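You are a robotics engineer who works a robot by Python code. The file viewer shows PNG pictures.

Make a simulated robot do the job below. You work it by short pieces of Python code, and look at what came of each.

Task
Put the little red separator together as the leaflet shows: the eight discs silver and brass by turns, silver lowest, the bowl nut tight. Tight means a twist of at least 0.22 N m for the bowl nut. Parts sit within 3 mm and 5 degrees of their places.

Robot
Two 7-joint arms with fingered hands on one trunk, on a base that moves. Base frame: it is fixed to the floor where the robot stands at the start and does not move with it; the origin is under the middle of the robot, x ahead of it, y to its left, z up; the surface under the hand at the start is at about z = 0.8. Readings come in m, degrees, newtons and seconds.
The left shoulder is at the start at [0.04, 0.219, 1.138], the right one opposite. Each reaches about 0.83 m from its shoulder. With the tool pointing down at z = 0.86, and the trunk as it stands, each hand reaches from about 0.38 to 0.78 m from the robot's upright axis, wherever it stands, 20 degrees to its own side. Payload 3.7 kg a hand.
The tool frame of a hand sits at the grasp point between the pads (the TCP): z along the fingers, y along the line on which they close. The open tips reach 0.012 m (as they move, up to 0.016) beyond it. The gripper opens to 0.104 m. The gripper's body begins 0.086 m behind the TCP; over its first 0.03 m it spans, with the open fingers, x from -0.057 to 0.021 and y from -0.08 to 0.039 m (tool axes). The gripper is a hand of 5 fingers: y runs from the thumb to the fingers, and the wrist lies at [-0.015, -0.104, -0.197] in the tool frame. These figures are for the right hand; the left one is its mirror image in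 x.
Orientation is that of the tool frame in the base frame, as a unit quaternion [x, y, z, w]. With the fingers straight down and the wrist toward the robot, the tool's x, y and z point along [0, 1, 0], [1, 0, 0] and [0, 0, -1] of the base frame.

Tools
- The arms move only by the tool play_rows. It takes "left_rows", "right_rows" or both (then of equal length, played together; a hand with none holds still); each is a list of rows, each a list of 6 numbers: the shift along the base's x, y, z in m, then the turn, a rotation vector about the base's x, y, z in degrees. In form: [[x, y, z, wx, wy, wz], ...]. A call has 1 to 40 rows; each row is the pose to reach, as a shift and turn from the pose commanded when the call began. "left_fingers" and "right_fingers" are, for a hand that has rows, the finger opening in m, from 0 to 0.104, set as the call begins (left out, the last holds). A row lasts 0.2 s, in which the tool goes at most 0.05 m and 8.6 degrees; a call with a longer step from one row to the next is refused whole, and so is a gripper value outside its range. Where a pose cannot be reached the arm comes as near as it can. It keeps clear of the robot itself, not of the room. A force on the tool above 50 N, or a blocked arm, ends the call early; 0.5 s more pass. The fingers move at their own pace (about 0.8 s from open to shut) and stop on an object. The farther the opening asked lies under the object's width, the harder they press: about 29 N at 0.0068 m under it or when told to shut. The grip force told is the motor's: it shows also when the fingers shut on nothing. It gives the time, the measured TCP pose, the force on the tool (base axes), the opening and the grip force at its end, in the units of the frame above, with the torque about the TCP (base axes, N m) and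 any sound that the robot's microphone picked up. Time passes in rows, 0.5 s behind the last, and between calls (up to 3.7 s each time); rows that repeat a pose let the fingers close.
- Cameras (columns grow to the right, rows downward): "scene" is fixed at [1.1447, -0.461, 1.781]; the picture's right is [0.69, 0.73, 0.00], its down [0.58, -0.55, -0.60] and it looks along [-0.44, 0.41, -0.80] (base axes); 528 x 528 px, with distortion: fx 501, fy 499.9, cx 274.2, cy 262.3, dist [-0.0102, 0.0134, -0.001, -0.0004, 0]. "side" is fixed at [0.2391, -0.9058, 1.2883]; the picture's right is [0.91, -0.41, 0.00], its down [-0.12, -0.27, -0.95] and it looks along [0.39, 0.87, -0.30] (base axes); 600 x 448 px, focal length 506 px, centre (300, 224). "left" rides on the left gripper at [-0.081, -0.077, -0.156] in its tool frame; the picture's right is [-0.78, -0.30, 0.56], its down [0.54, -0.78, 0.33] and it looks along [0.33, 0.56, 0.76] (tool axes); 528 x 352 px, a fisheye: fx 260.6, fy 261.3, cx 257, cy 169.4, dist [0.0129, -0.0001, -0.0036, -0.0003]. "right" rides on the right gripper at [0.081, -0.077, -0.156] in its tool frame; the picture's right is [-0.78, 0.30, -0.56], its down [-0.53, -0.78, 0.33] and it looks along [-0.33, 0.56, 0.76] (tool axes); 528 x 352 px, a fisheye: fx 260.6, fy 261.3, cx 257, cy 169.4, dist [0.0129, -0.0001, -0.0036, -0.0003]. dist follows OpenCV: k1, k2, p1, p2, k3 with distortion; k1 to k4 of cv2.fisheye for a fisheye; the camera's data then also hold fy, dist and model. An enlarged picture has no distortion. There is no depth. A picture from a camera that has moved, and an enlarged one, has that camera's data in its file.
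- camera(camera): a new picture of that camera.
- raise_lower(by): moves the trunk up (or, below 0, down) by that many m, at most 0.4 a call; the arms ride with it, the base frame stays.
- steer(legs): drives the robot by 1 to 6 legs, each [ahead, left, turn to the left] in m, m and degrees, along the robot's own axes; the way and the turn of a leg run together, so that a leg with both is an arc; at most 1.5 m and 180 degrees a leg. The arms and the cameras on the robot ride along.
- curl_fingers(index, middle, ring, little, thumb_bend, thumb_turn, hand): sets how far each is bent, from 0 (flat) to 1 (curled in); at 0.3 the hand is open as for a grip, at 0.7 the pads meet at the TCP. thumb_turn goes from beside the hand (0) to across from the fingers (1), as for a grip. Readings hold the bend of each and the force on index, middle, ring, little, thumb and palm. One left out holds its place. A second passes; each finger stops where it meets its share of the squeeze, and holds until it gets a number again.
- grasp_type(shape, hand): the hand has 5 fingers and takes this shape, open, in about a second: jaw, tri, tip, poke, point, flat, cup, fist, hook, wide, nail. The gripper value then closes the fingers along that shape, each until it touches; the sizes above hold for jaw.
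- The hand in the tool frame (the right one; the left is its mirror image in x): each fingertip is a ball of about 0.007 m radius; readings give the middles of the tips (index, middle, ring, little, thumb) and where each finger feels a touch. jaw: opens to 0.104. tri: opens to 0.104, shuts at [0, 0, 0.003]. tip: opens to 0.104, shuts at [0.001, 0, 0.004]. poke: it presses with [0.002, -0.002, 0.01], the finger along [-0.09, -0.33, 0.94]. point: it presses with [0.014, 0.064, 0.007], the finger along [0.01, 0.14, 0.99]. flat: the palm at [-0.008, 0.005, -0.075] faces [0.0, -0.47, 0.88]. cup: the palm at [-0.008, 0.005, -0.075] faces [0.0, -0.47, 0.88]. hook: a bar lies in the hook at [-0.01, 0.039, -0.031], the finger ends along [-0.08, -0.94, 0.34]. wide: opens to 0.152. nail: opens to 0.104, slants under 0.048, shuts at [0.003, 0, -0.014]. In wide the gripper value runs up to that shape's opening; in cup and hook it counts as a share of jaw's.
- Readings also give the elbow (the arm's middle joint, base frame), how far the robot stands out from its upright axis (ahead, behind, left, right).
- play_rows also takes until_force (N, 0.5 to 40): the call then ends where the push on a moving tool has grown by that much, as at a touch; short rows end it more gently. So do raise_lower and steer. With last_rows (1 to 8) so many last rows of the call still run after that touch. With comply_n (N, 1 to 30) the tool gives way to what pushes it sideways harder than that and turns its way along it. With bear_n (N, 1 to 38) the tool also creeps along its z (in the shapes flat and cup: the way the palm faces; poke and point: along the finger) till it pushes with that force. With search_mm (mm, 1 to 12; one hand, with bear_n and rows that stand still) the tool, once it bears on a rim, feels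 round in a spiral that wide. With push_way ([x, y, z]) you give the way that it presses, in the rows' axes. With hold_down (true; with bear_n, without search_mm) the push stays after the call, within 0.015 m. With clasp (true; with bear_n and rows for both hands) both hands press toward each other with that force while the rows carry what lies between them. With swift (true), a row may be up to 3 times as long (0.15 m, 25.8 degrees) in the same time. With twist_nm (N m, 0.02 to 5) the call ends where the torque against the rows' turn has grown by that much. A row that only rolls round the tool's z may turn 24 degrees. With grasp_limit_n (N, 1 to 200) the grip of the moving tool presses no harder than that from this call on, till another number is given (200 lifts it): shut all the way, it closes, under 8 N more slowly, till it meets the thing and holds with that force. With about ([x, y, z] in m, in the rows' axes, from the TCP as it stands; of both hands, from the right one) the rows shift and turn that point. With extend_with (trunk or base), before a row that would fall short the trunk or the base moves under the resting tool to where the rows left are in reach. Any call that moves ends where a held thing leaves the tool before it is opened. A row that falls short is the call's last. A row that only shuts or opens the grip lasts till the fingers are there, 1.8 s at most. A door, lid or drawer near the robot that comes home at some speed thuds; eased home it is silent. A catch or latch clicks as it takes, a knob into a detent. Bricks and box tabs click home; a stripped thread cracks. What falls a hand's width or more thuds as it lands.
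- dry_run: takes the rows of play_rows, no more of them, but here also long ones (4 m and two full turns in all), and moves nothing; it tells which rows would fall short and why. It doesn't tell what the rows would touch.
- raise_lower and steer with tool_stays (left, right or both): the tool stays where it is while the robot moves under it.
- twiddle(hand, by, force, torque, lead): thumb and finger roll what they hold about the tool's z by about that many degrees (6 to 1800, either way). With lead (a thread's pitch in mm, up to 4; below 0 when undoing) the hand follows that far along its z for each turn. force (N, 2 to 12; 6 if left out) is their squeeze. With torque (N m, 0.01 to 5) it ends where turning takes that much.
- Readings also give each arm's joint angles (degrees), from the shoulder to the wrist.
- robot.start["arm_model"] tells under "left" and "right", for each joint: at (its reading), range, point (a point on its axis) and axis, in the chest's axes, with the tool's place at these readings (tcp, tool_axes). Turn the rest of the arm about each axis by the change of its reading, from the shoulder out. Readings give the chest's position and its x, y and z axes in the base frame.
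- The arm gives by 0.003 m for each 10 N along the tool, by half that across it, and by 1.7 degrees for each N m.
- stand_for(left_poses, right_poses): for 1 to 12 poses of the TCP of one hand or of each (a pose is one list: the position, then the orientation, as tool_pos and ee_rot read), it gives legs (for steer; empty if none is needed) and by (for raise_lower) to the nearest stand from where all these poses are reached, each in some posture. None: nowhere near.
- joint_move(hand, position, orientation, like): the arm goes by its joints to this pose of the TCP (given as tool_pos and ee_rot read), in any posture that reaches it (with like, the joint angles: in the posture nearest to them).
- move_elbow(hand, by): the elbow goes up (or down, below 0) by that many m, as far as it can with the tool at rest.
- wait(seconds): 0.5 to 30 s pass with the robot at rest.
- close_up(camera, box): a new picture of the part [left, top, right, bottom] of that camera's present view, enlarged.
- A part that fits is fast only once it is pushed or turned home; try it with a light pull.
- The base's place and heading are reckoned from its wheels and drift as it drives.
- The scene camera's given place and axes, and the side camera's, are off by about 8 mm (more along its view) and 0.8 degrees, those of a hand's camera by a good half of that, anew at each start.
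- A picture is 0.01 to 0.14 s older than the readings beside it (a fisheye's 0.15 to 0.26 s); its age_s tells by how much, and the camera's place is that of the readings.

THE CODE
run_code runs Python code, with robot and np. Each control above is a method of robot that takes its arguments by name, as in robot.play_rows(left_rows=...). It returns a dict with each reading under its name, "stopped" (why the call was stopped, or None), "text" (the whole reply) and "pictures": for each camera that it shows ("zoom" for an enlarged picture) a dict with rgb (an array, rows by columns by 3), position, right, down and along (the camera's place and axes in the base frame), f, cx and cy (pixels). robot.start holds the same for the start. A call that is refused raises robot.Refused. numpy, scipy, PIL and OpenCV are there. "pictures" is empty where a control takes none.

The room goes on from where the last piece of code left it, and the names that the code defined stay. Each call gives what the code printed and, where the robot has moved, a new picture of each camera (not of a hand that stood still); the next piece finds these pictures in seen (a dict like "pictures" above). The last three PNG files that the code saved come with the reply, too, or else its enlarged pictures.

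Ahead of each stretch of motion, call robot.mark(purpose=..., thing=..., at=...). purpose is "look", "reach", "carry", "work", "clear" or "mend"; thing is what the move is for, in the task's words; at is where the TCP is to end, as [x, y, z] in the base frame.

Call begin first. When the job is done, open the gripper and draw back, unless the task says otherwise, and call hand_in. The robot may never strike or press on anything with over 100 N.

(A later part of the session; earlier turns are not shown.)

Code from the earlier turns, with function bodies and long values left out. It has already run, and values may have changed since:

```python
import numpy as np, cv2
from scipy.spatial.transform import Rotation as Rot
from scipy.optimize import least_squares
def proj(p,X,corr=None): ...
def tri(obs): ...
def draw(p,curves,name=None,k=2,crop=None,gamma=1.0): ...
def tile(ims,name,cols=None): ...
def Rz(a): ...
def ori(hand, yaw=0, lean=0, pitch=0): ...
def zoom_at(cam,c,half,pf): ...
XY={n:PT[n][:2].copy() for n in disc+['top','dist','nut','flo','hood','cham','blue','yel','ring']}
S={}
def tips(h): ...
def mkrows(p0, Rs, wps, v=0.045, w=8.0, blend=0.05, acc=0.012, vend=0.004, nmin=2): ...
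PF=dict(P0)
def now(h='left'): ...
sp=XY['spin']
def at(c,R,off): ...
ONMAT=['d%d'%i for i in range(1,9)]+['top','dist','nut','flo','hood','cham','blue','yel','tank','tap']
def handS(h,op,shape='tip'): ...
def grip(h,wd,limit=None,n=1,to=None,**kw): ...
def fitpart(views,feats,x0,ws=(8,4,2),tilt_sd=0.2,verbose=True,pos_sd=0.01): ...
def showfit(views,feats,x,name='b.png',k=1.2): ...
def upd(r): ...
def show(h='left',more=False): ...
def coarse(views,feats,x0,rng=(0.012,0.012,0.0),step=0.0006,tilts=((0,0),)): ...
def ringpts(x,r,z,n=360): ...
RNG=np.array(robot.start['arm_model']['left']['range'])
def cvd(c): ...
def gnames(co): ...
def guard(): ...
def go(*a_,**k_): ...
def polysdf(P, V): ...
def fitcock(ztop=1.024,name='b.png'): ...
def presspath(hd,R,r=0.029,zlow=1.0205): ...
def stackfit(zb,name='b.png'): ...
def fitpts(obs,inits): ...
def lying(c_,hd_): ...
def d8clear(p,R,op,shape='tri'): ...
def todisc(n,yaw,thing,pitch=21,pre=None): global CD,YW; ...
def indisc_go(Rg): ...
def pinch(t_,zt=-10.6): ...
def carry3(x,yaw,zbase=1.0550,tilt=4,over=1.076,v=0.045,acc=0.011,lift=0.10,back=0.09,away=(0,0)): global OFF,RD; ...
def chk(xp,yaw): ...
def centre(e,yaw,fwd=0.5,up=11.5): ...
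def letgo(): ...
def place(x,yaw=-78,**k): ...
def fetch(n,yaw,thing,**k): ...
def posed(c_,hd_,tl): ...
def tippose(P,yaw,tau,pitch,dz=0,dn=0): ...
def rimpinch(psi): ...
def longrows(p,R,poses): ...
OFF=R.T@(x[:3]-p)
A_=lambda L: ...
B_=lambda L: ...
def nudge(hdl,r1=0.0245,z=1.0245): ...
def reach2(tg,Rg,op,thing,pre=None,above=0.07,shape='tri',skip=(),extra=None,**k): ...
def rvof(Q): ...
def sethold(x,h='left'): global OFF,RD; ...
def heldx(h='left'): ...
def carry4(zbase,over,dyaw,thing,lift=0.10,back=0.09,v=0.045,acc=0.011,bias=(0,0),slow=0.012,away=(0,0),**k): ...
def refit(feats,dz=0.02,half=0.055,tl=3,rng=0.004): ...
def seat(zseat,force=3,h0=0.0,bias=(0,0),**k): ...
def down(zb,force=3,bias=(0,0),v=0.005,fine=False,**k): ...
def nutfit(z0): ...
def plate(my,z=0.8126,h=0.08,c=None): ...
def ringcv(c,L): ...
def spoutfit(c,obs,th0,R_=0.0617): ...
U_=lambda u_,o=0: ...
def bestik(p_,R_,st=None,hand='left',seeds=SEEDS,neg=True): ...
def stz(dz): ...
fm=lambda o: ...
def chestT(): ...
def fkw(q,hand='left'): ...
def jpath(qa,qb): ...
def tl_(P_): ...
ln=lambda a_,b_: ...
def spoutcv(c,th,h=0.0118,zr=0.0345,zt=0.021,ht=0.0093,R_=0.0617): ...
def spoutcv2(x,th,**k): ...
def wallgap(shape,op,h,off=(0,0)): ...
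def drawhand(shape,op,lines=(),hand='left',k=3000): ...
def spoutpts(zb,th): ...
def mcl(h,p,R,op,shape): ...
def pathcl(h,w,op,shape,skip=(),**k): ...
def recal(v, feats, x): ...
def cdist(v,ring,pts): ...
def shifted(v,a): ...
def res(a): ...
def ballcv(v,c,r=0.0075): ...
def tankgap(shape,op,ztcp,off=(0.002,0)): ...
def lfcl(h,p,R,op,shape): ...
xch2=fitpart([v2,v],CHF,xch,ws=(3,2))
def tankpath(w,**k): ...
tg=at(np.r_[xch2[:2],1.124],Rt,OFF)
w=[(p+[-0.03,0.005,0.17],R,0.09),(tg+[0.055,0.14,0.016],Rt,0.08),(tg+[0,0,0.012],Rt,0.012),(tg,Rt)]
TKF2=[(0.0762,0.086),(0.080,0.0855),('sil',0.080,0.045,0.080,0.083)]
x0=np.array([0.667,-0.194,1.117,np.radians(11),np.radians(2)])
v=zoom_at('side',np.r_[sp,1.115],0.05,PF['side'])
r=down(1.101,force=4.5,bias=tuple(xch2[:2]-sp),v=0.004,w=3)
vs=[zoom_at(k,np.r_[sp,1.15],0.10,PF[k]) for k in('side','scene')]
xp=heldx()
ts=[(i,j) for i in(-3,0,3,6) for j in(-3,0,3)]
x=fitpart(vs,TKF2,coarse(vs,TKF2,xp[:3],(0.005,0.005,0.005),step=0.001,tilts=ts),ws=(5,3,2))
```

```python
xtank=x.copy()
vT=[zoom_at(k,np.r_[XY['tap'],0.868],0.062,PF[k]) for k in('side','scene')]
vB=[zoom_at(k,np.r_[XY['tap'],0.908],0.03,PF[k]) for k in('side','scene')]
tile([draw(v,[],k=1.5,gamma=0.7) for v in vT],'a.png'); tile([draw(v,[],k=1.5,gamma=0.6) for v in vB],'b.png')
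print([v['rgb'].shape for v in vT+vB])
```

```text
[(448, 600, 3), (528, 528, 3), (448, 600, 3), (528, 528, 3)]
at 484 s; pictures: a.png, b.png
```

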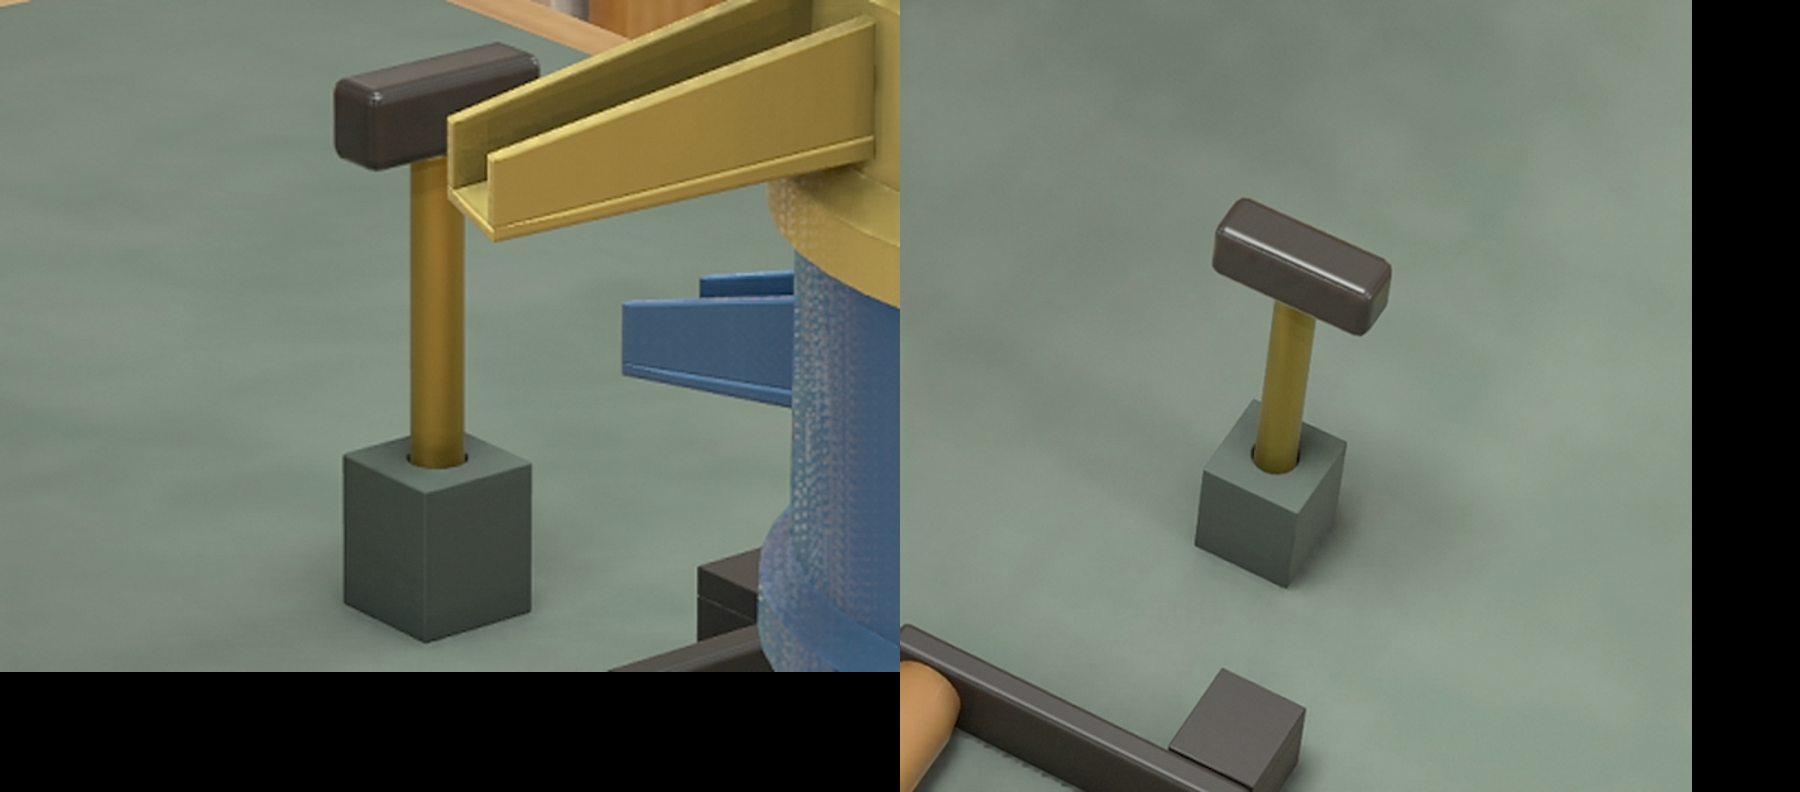

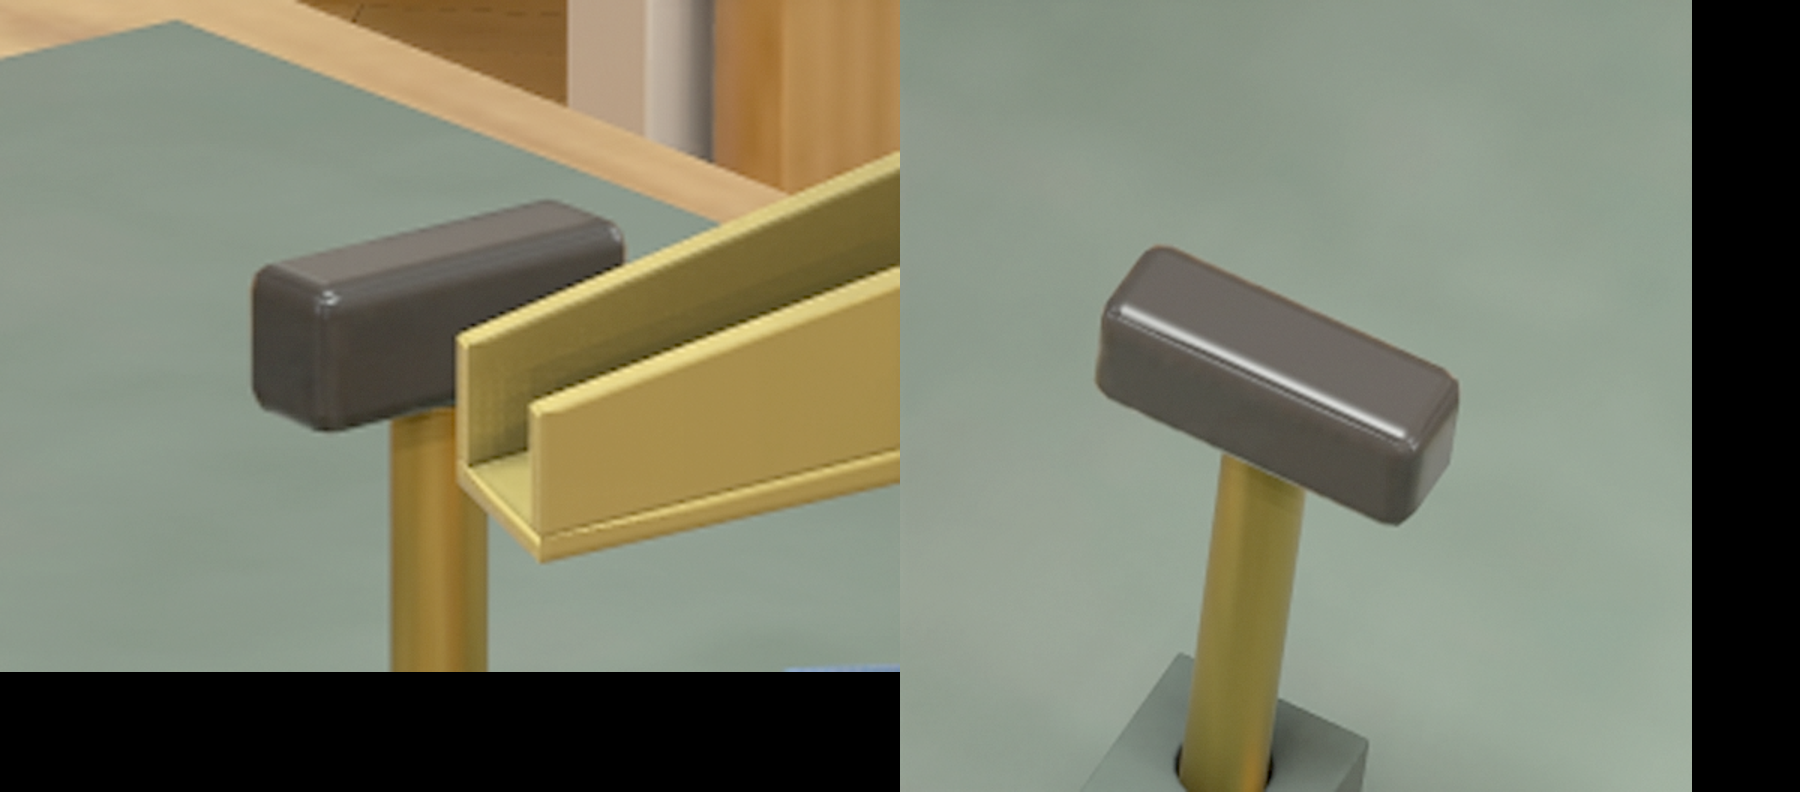

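```python
from scipy.spatial import ConvexHull
def rbox(a,b,c,r):
    d=np.array([[np.cos(e)*np.cos(t),np.cos(e)*np.sin(t),np.sin(e)] for e in np.radians(np.arange(-90,91,15)) for t in np.radians(np.arange(0,360,15))])
    return np.concatenate([np.array([i*(a-r),j*(b-r),k*(c-r)])+r*d for i in(-1,1) for j in(-1,1) for k in(-1,1)])
def cyl(r,z0,z1,n=72):
    t=np.linspace(0,2*np.pi,n,endpoint=False); return np.r_[np.c_[r*np.cos(t),r*np.sin(t),np.full(n,z0)],np.c_[r*np.cos(t),r*np.sin(t),np.full(n,z1)]]
def hd(v,P,pts,k=1.5,ox=0):
    H=ConvexHull(proj(v,P)).equations; q=(np.array(pts,float)-[ox,0])/k
    return (q@H[:,:2].T+H[:,2]).max(1)
def hullcv(v,P):
    u=proj(v,P); i=ConvexHull(u).vertices; i=np.r_[i,i[0]]
    return np.concatenate([np.linspace(P[a],P[b],max(2,int(np.linalg.norm(u[a]-u[b])/3))) for a,b in zip(i[:-1],i[1:])])
def tapR(a): return Rot.from_rotvec(np.radians([a[4],a[5],0])).as_matrix()@Rz(a[3])
def res(a):
    c=a[:3]*1e-3; Q=tapR(a); B=rbox(a[6]*1e-3,a[7]*1e-3,a[8]*1e-3,0.002)@Q.T+c; C=cyl(a[9]*1e-3,-0.095,0)@Q.T+c
    return np.r_[hd(vB[0],B,[(251,330),(300,256),(400,233),(500,209),(590,211),(624,245),(290,421),(365,423)]),
      hd(vB[1],B,[(1230,274),(1380,341),(1125,274),(1099,350),(1160,422),(1350,506),(1430,485),(1456,425)],ox=900),
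      hd(vT[0],C,[(411,200),(411,440),(465,250),(464,440)])*2,hd(vB[1],C,[(1221,470),(1182,760),(1302,500),(1271,760)],ox=900)]
s=least_squares(res,[697.5,154.5,910,15,0.1,0.1,20,7,7,5.2],diff_step=1e-4,x_scale=1); print(s.x.round(2),s.fun.round(1))
atap=s.x.copy()
print(tri([(vT[0],(425/1.5,492/1.5)),(vT[1],((1203-900)/1.5,470/1.5))]),tri([(vT[0],(425/1.5,642/1.5)),(vT[1],((1196-900)/1.5,544/1.5))]))
for yaw in(-74.9,15.1,105.1):
    b=bestik(atap[:3]*1e-3,ori('left',yaw)); print('pick',yaw,None if b is None else (round(b[0]),b[1].round()))
for yaw in(15.1,-74.9):
  for z in(1.20,1.25,1.31):
    b=bestik(np.r_[sp,z],ori('left',yaw)); print('place',yaw,z,None if b is None else (round(b[0]),b[1].round()))
print(RNG,S['trunk travel left (down, up)'])
```

```text
[ 6.9559e+02  1.5337e+02  9.1065e+02  1.5160e+01  8.0000e-02 -2.1000e-01
  1.9610e+01  6.4400e+00  7.5700e+00  4.8800e+00] [ 0.4  0.3 -0.3 -0.3  0.1 -0.4  0.7 -0.7  0.1 -0.1  0.6 -1.2  0.8 -0.2
 -1.   1.  -0.8  0.3  1.1 -0.5 -0.7  0.9 -1.7  1.3]
[0.68701851 0.13811491 0.84235866] [0.68712046 0.13875659 0.8129308 ]
pick -74.9 (58, array([ 57.,  66., -63.,  86., 103., -56., -44.]))
pick 15.1 (33, array([ 65.,  62., -78., 109.,  39., -82.,  88.]))
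pick 105.1 (6, array([  86.,   36., -104.,   71.,   81., -109.,  161.]))
place 15.1 1.2 (13, array([ 112.,   -3.,  -90.,   50.,   70., -102.,   84.]))
place 15.1 1.25 (14, array([ 118.,   -8.,  -94.,   40.,   76., -101.,   77.]))
place 15.1 1.31 None
place -74.9 1.2 (34, array([ 98.,  12., -63.,  56.,  86., -81.,  -8.]))
place -74.9 1.25 (30, array([104.,   8., -62.,  47.,  88., -85., -12.]))
place -74.9 1.31 (22, array([114.,  -1., -61.,  26.,  90., -90., -20.]))
[[ -66.  170.]
 [ -23.  147.]
 [-147.  147.]
 [   2.  144.]
 [-164.  164.]
 [-115.  115.]
 [-172.  172.]] [-0.445, 0.026]
at 484 s; pictures: none, as the robot has not moved
```

```python
XY['tap']=atap[:2]*1e-3; ctap=atap[:3]*1e-3
MP2=[(0.0,0.066),(0.202,0.066),(0.204,0.062),(0.228,0.062),(0.252,0.042),(0.3008,0.042),(0.301,0.048),(0.332,0.080),(0.3788,0.080)]
TKW=np.array([[r_*np.cos(t_),r_*np.sin(t_),z_] for r_,z_ in [(0.0762,z_) for z_ in np.linspace(0.042,0.086,8)]+[(0.08,0.086),(0.06,0.027)] for t_ in np.linspace(0,2*np.pi,120)])+xtank[:3]
def tkcl(h,p,R,op,shape):
    o=handS(h,op,shape); P=o[:,:3]@R.T+p; return round((np.linalg.norm(P[:,None]-TKW[None],axis=2).min(1)-o[:,3]).min()*1e3)
p,R=now('left'); Rg=ori('left',-74.85); tg=at(ctap,Rg,[-0.0005,0,0.0035])
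w=[(p+[0,-0.008,0.10],ori('left',-16),0.04),(np.array([0.68,-0.02,1.215]),ori('left',-35),0.09),(tg+[0,-0.01,0.12],Rg,0.07),(tg+[0,0,0.04],Rg,0.02),(tg,Rg)]
rows=mkrows(p,R,w,acc=0.012,vend=0.002)
print([(tkcl('left',p+r_[:3],Rot.from_rotvec(np.radians(r_[3:])).as_matrix()@R,0.038,'tri')) for r_ in rows])
print(robot.dry_run(left_rows=[list(map(float,r_)) for r_ in rows])['text'][:100])
poses=[(w_[0],w_[1]) for w_ in w]+[(tg+[0,0,0.10],Rg),(np.array([0.675,-0.07,1.312]),ori('left',-15)),(np.r_[sp,1.305],ori('left',5)),(np.r_[sp,1.26],ori('left',15.1)),(np.r_[sp,1.21],ori('left',15.1))]
print(robot.dry_run(left_rows=longrows(p,R,poses))['text'][:500])
```

```text
[0, 15, 33, 47, 34, 25, 39, 67, 92, 116, 141, 171, 201, 225, 241, 255, 265, 271, 272]
every row is in reach
left fingertips at the last pose, as now bent (base frame): [[0.688, 0.134, 0.
every row is in reach
left fingertips at the last pose, as now bent (base frame): [[0.684, -0.201, 1.206], [0.666, -0.184, 1.21], [0.653, -0.172, 1.276], [0.65, -0.16, 1.28], [0.653, -0.198, 1.207]]
at 484 s; pictures: scene, side
```

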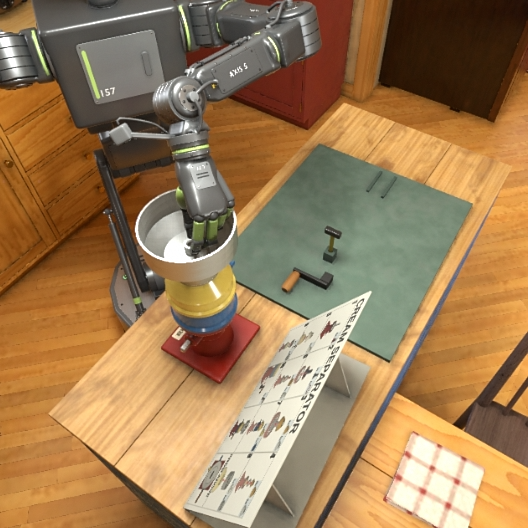

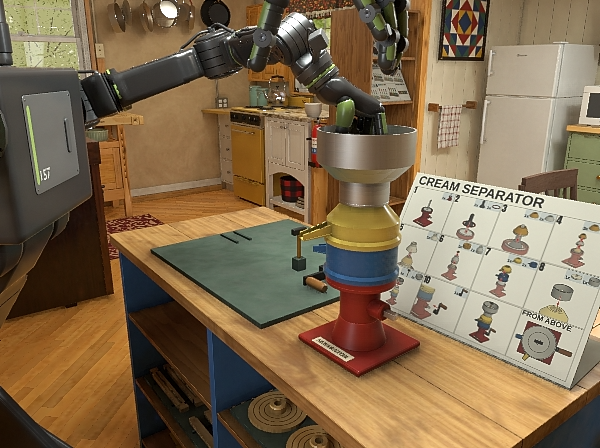

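```python
robot.mark(purpose='clear',thing='tank',at=p.tolist())
grip('left',0.038,limit=200,n=1)
robot.mark(purpose='reach',thing='tap',at=tg.tolist())
go('left',w,check=True,acc=0.012,vend=0.002,tail=1)
print(S['left_fingertips'])
vs=[zoom_at(k,ctap,0.04,PF[k]) for k in('side','scene','left')]
T_=tips('left')[[0,1,4]]
BAR=rbox(0.0196,0.00644,0.00757,0.002)
tile([draw(v,[hullcv(v,BAR@tapR(atap).T+ctap)]+[ballcv(v,c_,0.007) for c_ in T_],k=1.1,gamma=0.7) for v in vs],'a.png')
vs=[zoom_at(k,np.r_[sp,1.15],0.10,PF[k]) for k in('side','scene')]
xtank=fitpart(vs,TKF2+[(0.012,0.035)],xtank,ws=(4,2)); showfit(vs,TKF2+[(0.012,0.035)],xtank,'b.png',1.5)
```

```text
t 485.3 stop None left pos [ 0.6633 -0.187   1.1375] F [0.4, 0.8, -0.5] Fmean [0.0, 0.23, -0.37] M [0.01, 0.01, 0.0] w 0.0389 g 0.0 ff [0.1, 0.0, 0.0, 0.0, 0.0, 0.0] q [110, 18, -97, 83, 74, -72, 82] 
  tips [-0.0089, 0.0265, 0.0041] [0.0091, 0.0257, 0.0037] [-0.0005, -0.0262, 0.0031]
go n=20 err [0.7 2.1 1.3] [-0.1 -0.  -0. ] | t 490.0 stop None left pos [0.6967 0.1556 0.9154] F [0.0, -0.5, -0.5] Fmean None M [0.0, 0.02, 0.01] w 0.0389 g 0.2 ff [0.0, 0.1, 0.0, 0.0, 0.1, 0.0] q [80, 68, -93, 87, 114, -48, -47] 
[[-0.0089, 0.0265, 0.0041], [0.0091, 0.0257, 0.0037], [0.0255, -0.0069, -0.0551], [0.0361, -0.0087, -0.0618], [-0.0005, -0.0262, 0.0031]]
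fit [ 666.4 -194.  1104.5] tilt [ 0.1 -0.1] med 0.33 n 336 | to spindle [0.1 0.4]
at 490 s; pictures: scene, left, side, a.png, b.png
```

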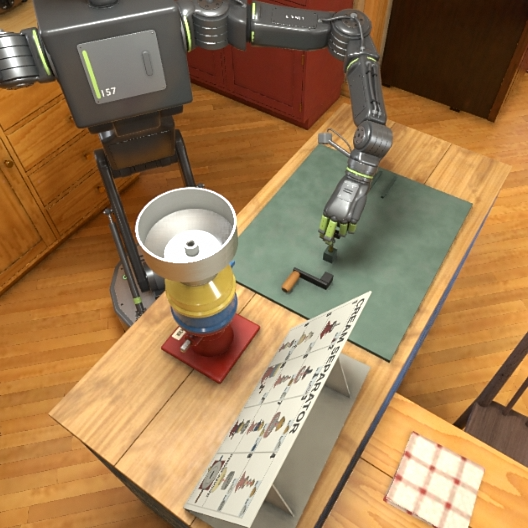

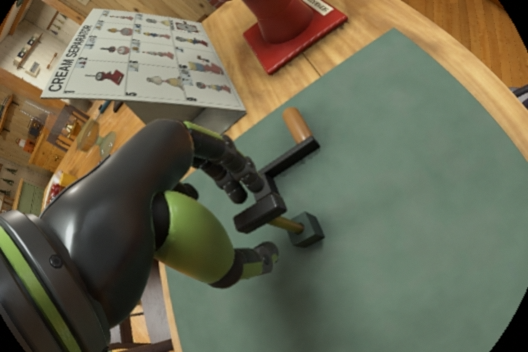

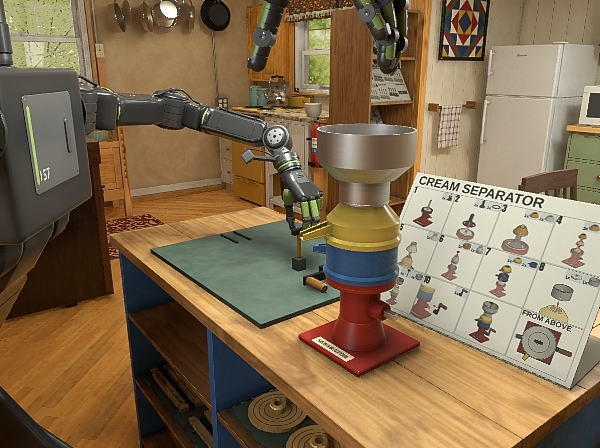

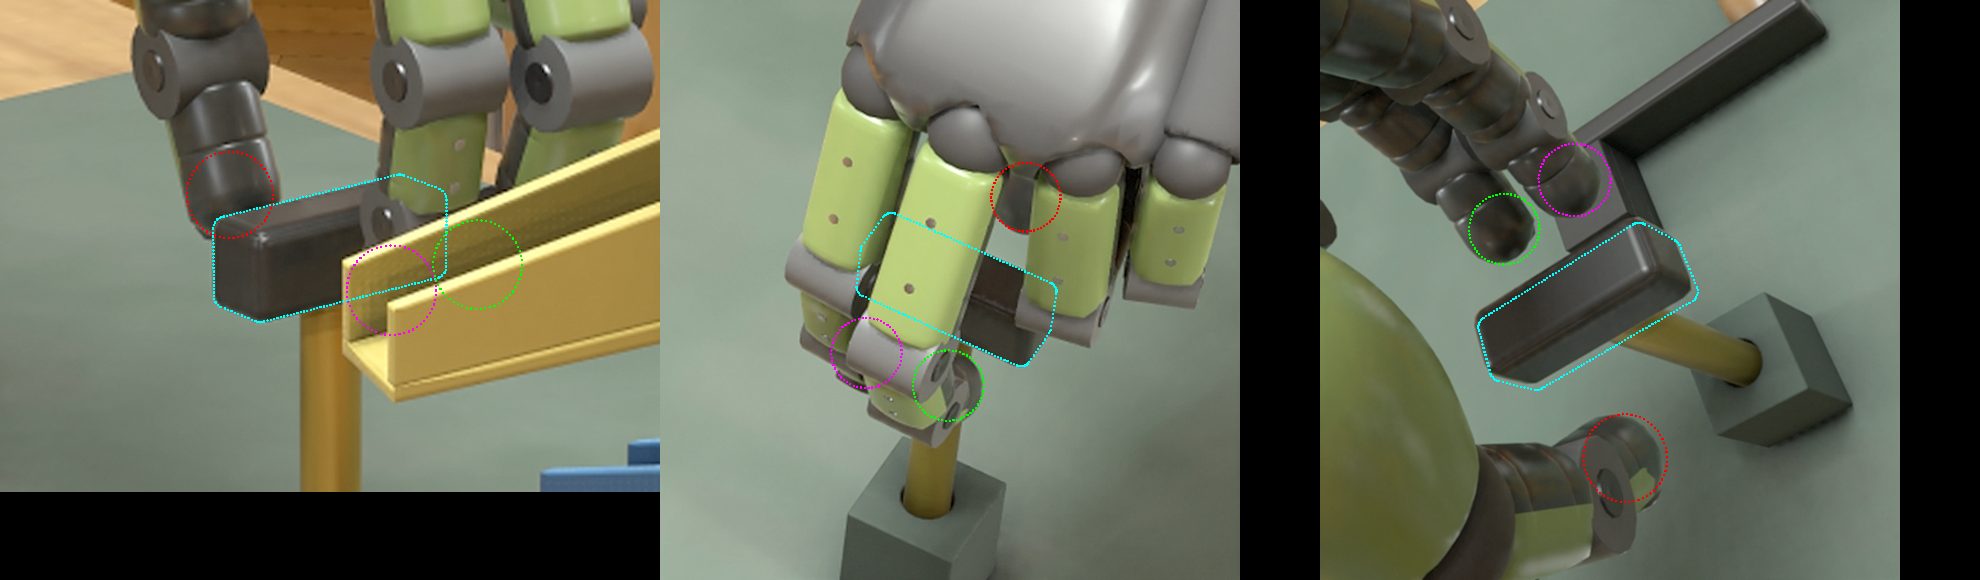

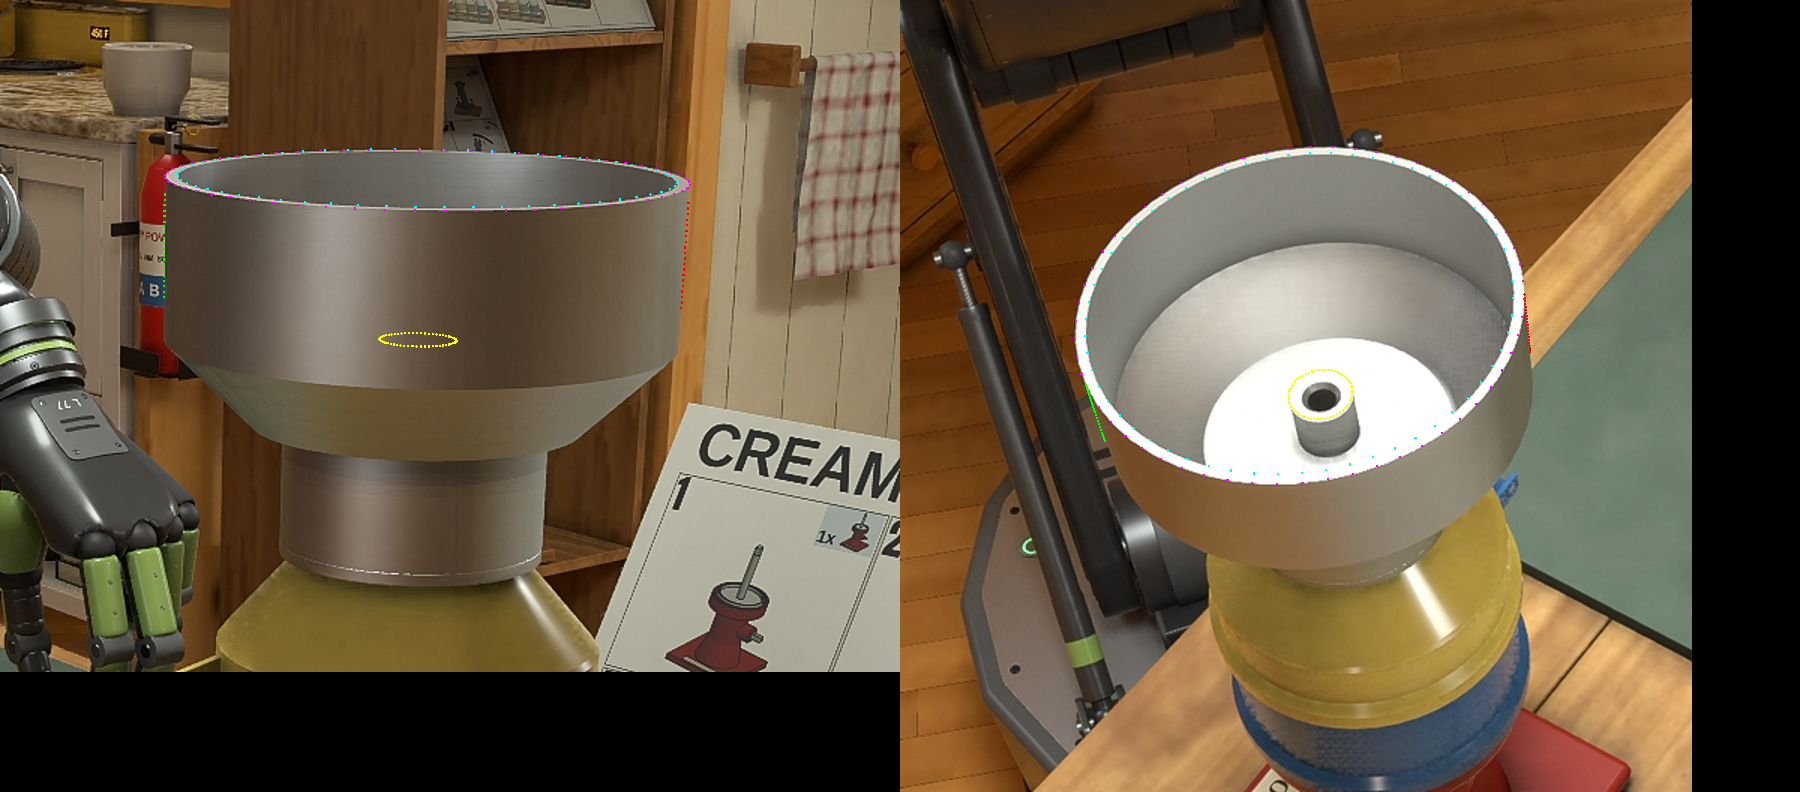

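```python
robot.mark(purpose='reach',thing='tap',at=tg.tolist())
grip('left',0.002,limit=10,n=5,to=now('left')[0]+[-0.0005,-0.0014,-0.0008])
print(S['left_fingertips'])
vs=[zoom_at(k,ctap-[0,0,0.03],0.055,PF[k]) for k in('side','scene','left')]
T_=tips('left')[[0,1,4]]
ROD=cyl(0.0049,-0.068,-0.007)
tile([draw(v,[hullcv(v,BAR@tapR(atap).T+ctap),hullcv(v,ROD@tapR(atap).T+ctap)],k=1.1,gamma=0.7) for v in vs],'a.png')
```

```text
t 491.5 stop None left pos [0.6954 0.1521 0.9143] F [0.5, -0.6, 0.0] Fmean [0.22, -0.11, 0.18] M [-0.01, -0.02, 0.01] w 0.0142 g 0.1 ff [0.4, 0.7, 0.0, 0.0, 0.1, 0.0] q [79, 68, -93, 87, 114, -48, -47] touch [[-0.0097, 0.0036, 0.0038], [0.0083, 0.0022, 0.0042], None, None, None]
  tips [-0.0085, 0.0087, 0.0041] [0.0086, 0.0086, 0.0044] [0.0001, -0.0206, 0.0024]
[[-0.0085, 0.0087, 0.0041], [0.0086, 0.0086, 0.0044], [0.0255, -0.0069, -0.0551], [0.0361, -0.0087, -0.0618], [0.0001, -0.0206, 0.0024]]
at 492 s; pictures: scene, left, side, a.png
```

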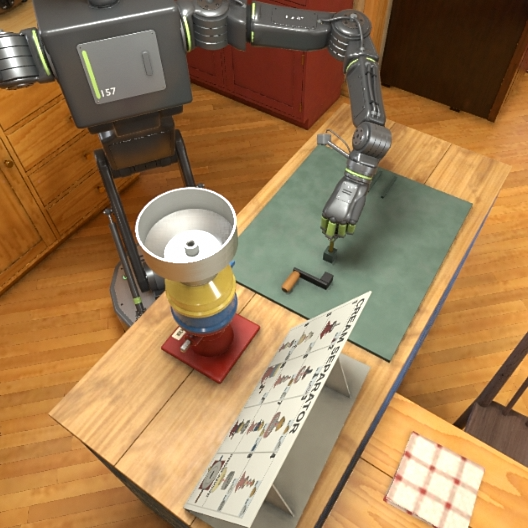

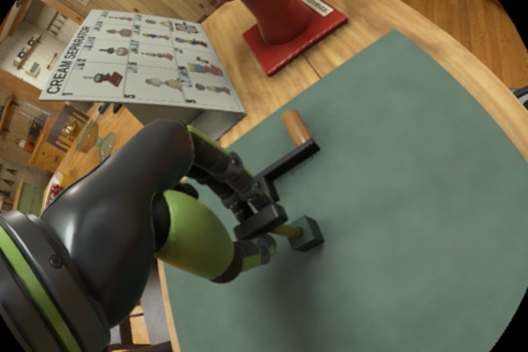

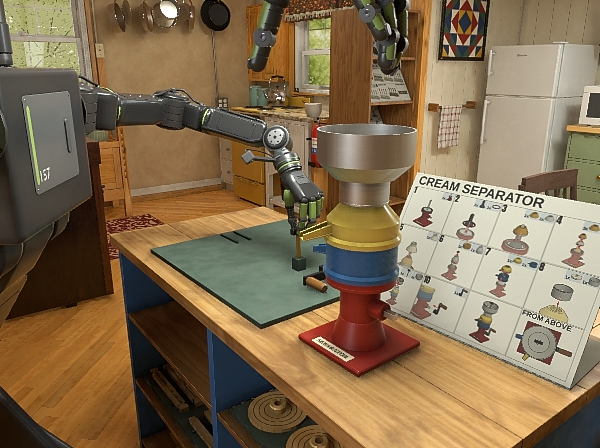

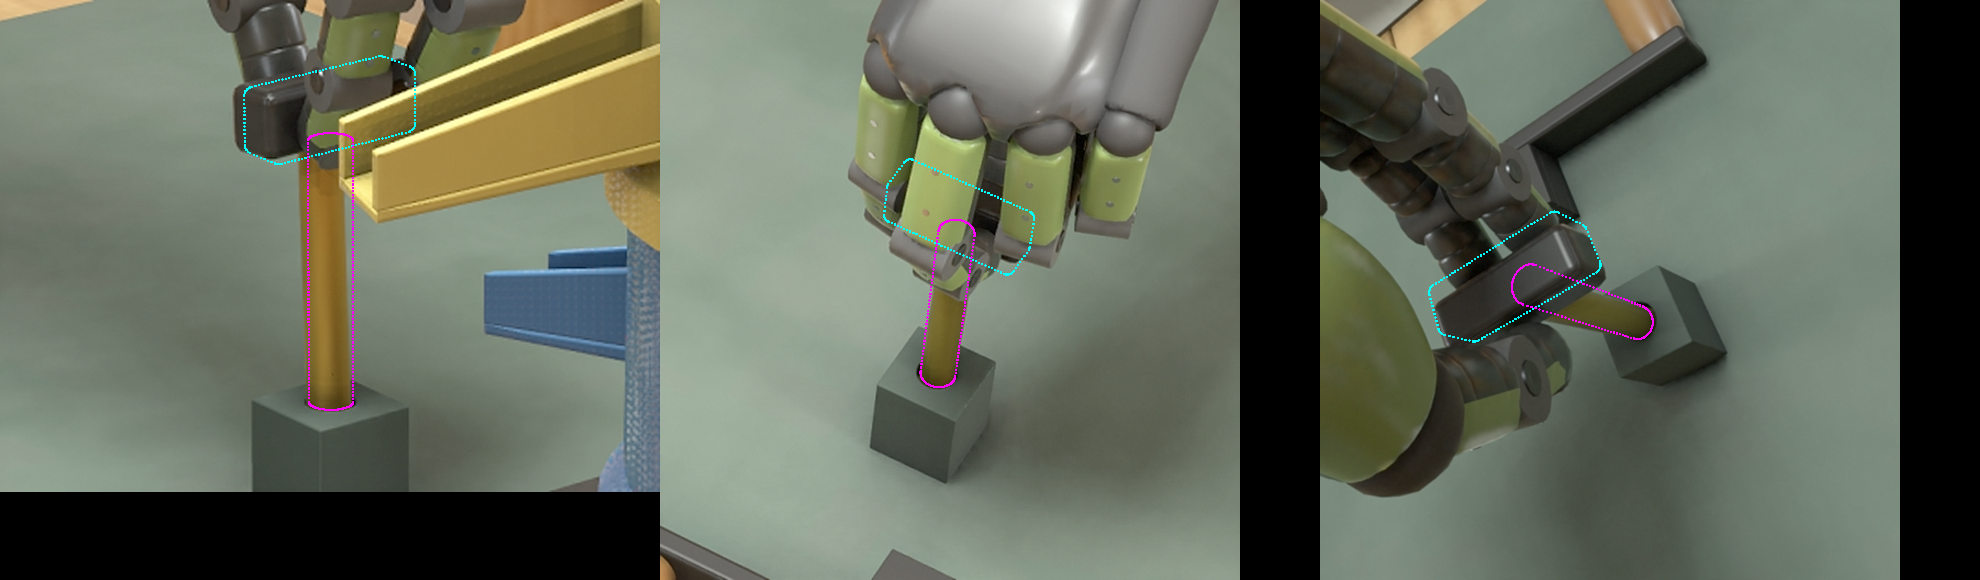

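```python
upd(robot.wait(seconds=0.5)); now('left'); show('left'); print(S['left_fingertips'])
vs=[zoom_at(k,ctap-[0,0,0.03],0.055,PF[k]) for k in('side','scene','left')]
tile([draw(v,[hullcv(v,BAR@tapR(atap).T+ctap),hullcv(v,ROD@tapR(atap).T+ctap)],k=1.1,gamma=0.7) for v in vs],'a.png')
```

```text
t 492.4 stop None left pos [0.6961 0.1522 0.9138] F [0.5, -1.8, -0.7] Fmean [0.49, -1.11, 0.24] M [-0.02, 0.04, 0.02] w 0.0086 g 9.4 ff [4.9, 5.1, 0.0, 0.1, 8.4, 0.1] q [79, 68, -93, 87, 114, -48, -47] touch [[-0.0089, 0.0032, 0.0038], [0.0092, 0.0021, 0.0035], None, None, [0.0006, -0.0107, 0.002]]
[[-0.0073, 0.0069, 0.0042], [0.0083, 0.0071, 0.0042], [0.025, -0.0075, -0.0605], [0.0357, -0.0073, -0.0661], [-0.0002, -0.0168, 0.0031]]
at 492 s; pictures: scene, side, a.png
```

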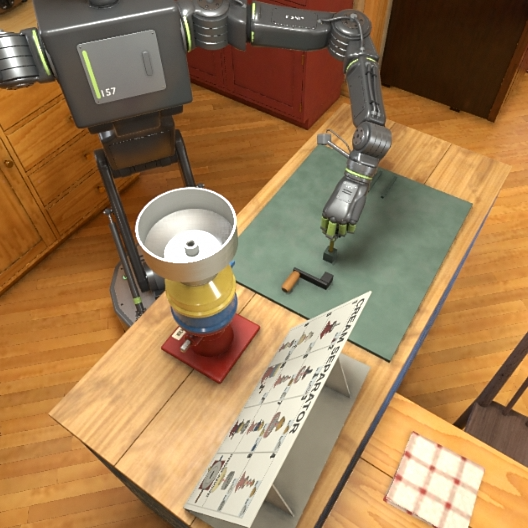

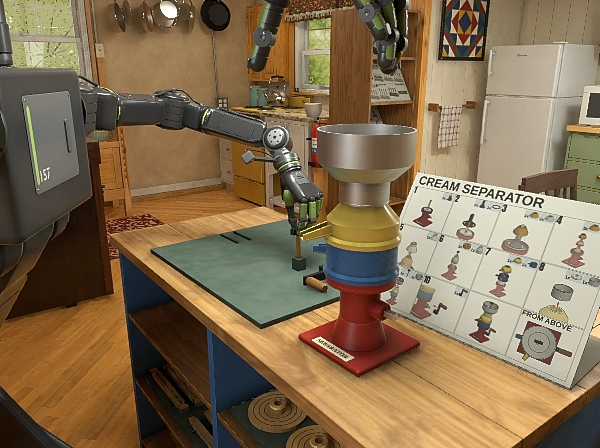

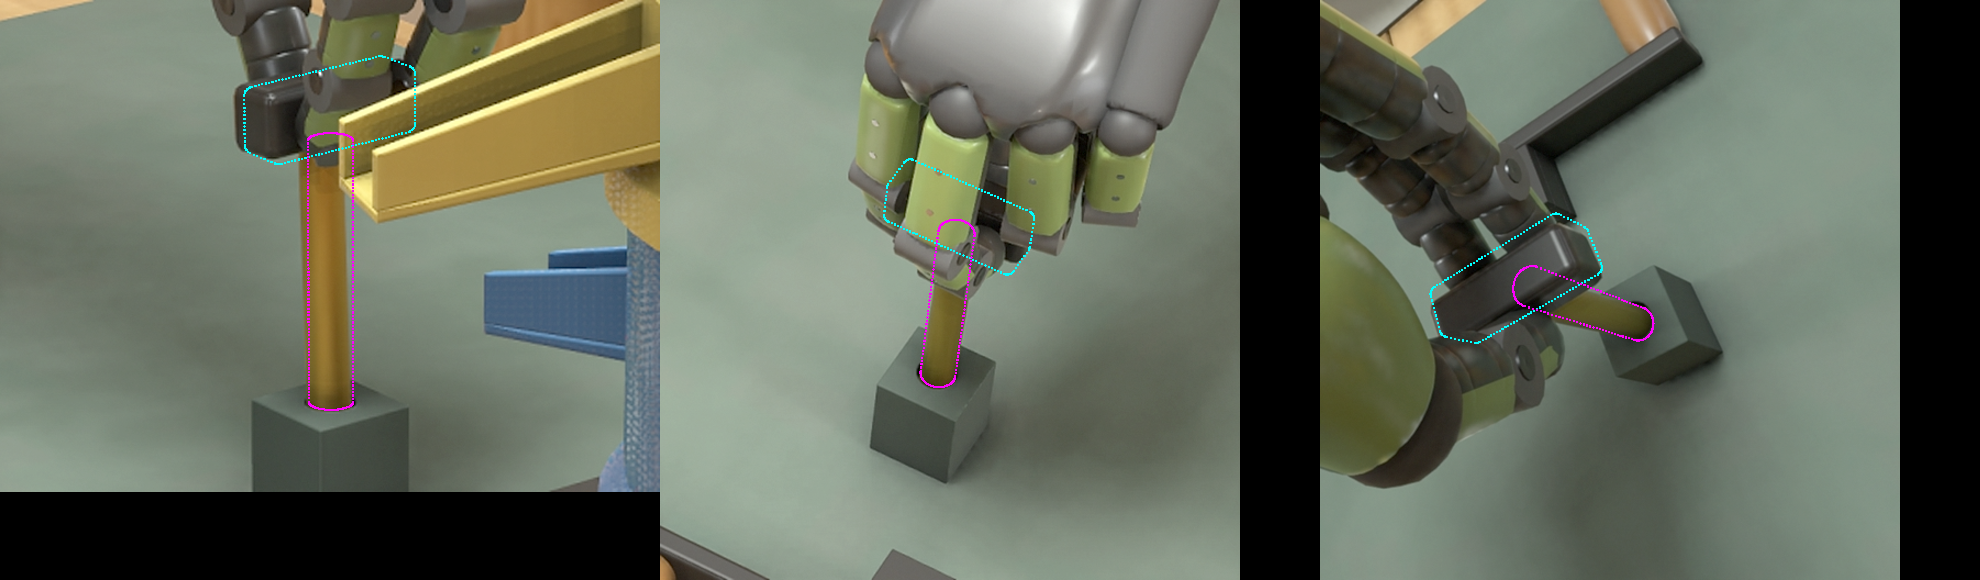

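```python
p,R=now('left')
TIPO=np.array([-0.0005,-0.001,0.102])
Rt=ori('left',15.1); bc=np.r_[ringpts(xtank,0,0.035)[0]]; print(bc)
tg=at(bc+[0,0,0.010],Rt,TIPO)
w=[(p+[0,-0.0015,0.005],R,0.003),(p+[0,-0.0015,0.06],R,0.025),(np.array([0.677,-0.055,1.318]),ori('left',-20),0.08),(tg+[0,0,0.062],ori('left',3),0.035),(tg+[0,0,0.012],Rt,0.008),(tg,Rt)]
rows=mkrows(p,R,w,acc=0.011,vend=0.002)
out=[]
for r_ in rows:
    q_=p+r_[:3]; R_=Rot.from_rotvec(np.radians(r_[3:])).as_matrix()@R; P=q_+np.linspace(0,1,20)[:,None]*(R_@TIPO)
    out.append((round(q_[2]*1e3),round(np.linalg.norm(P[:,None]-TKW[None],axis=2).min()*1e3-5)))
print(out); print(np.array(rows)[:5,:3].round(4))
print(robot.dry_run(left_rows=[list(map(float,r_)) for r_ in rows])['text'][:300])
```

```text
[ 0.66629621 -0.19407673  1.13953556]
[(921, 346), (940, 335), (968, 316), (1004, 284), (1042, 246), (1080, 211), (1118, 180), (1156, 155), (1194, 128), (1232, 106), (1270, 82), (1298, 54), (1313, 26), (1315, 23), (1313, 56), (1298, 70), (1278, 70), (1264, 62), (1254, 58), (1252, 57)]
[[ 0.     -0.0015  0.0074]
 [ 0.     -0.0015  0.0258]
 [-0.0002 -0.0036  0.0545]
 [-0.0017 -0.0196  0.0902]
 [-0.0038 -0.0423  0.1283]]
every row is in reach
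left fingertips at the last pose, as now bent (base frame): [[0.677, -0.198, 1.247], [0.672, -0.182, 1.247], [0.655, -0.17, 1.311], [0.651, -0.16, 1.317], [0.651, -0.197, 1.248]]
at 492 s; pictures: scene, side
```

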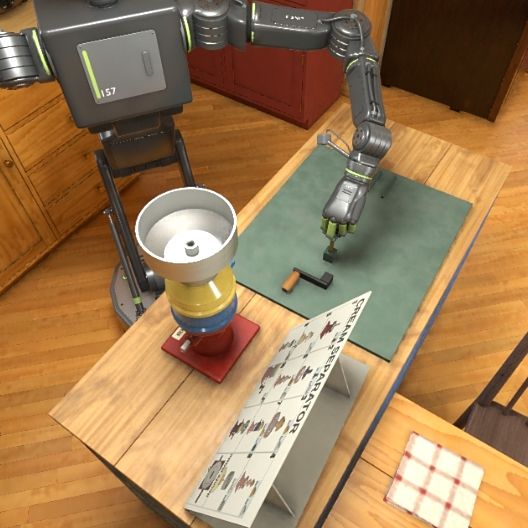

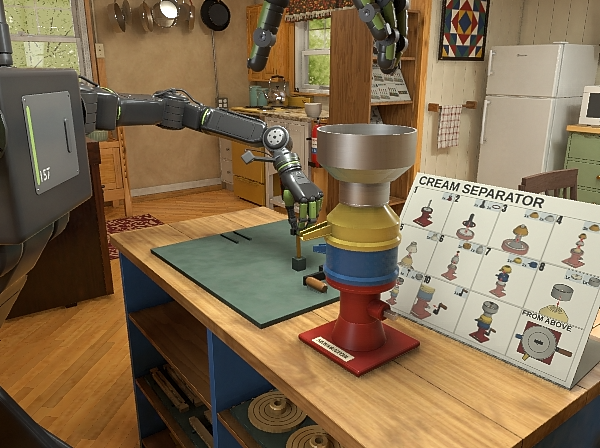

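```python
w[1]=(p+[0,-0.0015,0.075],R,0.03)
ONMAT.remove('tap')
robot.mark(purpose='carry',thing='tap',at=tg.tolist())
r=go('left',w,check=True,acc=0.008,vend=0.002,tail=1)
print(S['left_fingertips'])
p,R=now('left')
vs=[zoom_at('side',p-[0,0,0.03],0.045,PF['side']),zoom_at('scene',p-[0,0,0.08],0.05,PF['scene']),zoom_at('left',p-[0,0,0.07],0.05,PF['left'])]
for v,n_ in zip(vs,'abc'): draw(v,[],k=2,gamma=0.8).save(n_+'.png')
```

```text
go n=23 err [1.  1.9 1.4] [ 0.  0. -0.] | t 497.9 stop None left pos [ 0.6681 -0.1914  1.2529] F [-0.7, -0.3, 0.1] Fmean None M [0.03, 0.01, 0.0] w 0.0086 g 10.3 ff [3.9, 4.8, 0.0, 0.0, 8.9, 0.0] q [120, -7, -98, 41, 81, -100, 78] touch [[-0.009, 0.0017, 0.0037], [0.0091, 0.0021, 0.0035], None, None, [0.0001, -0.0119, 0.0024]]
[[-0.0073, 0.0069, 0.0042], [0.0092, 0.0056, 0.004], [0.0248, -0.0031, -0.0653], [0.0373, -0.0051, -0.071], [-0.0002, -0.0166, 0.002]]
at 498 s; pictures: scene, left, side, a.png, b.png, c.png
```

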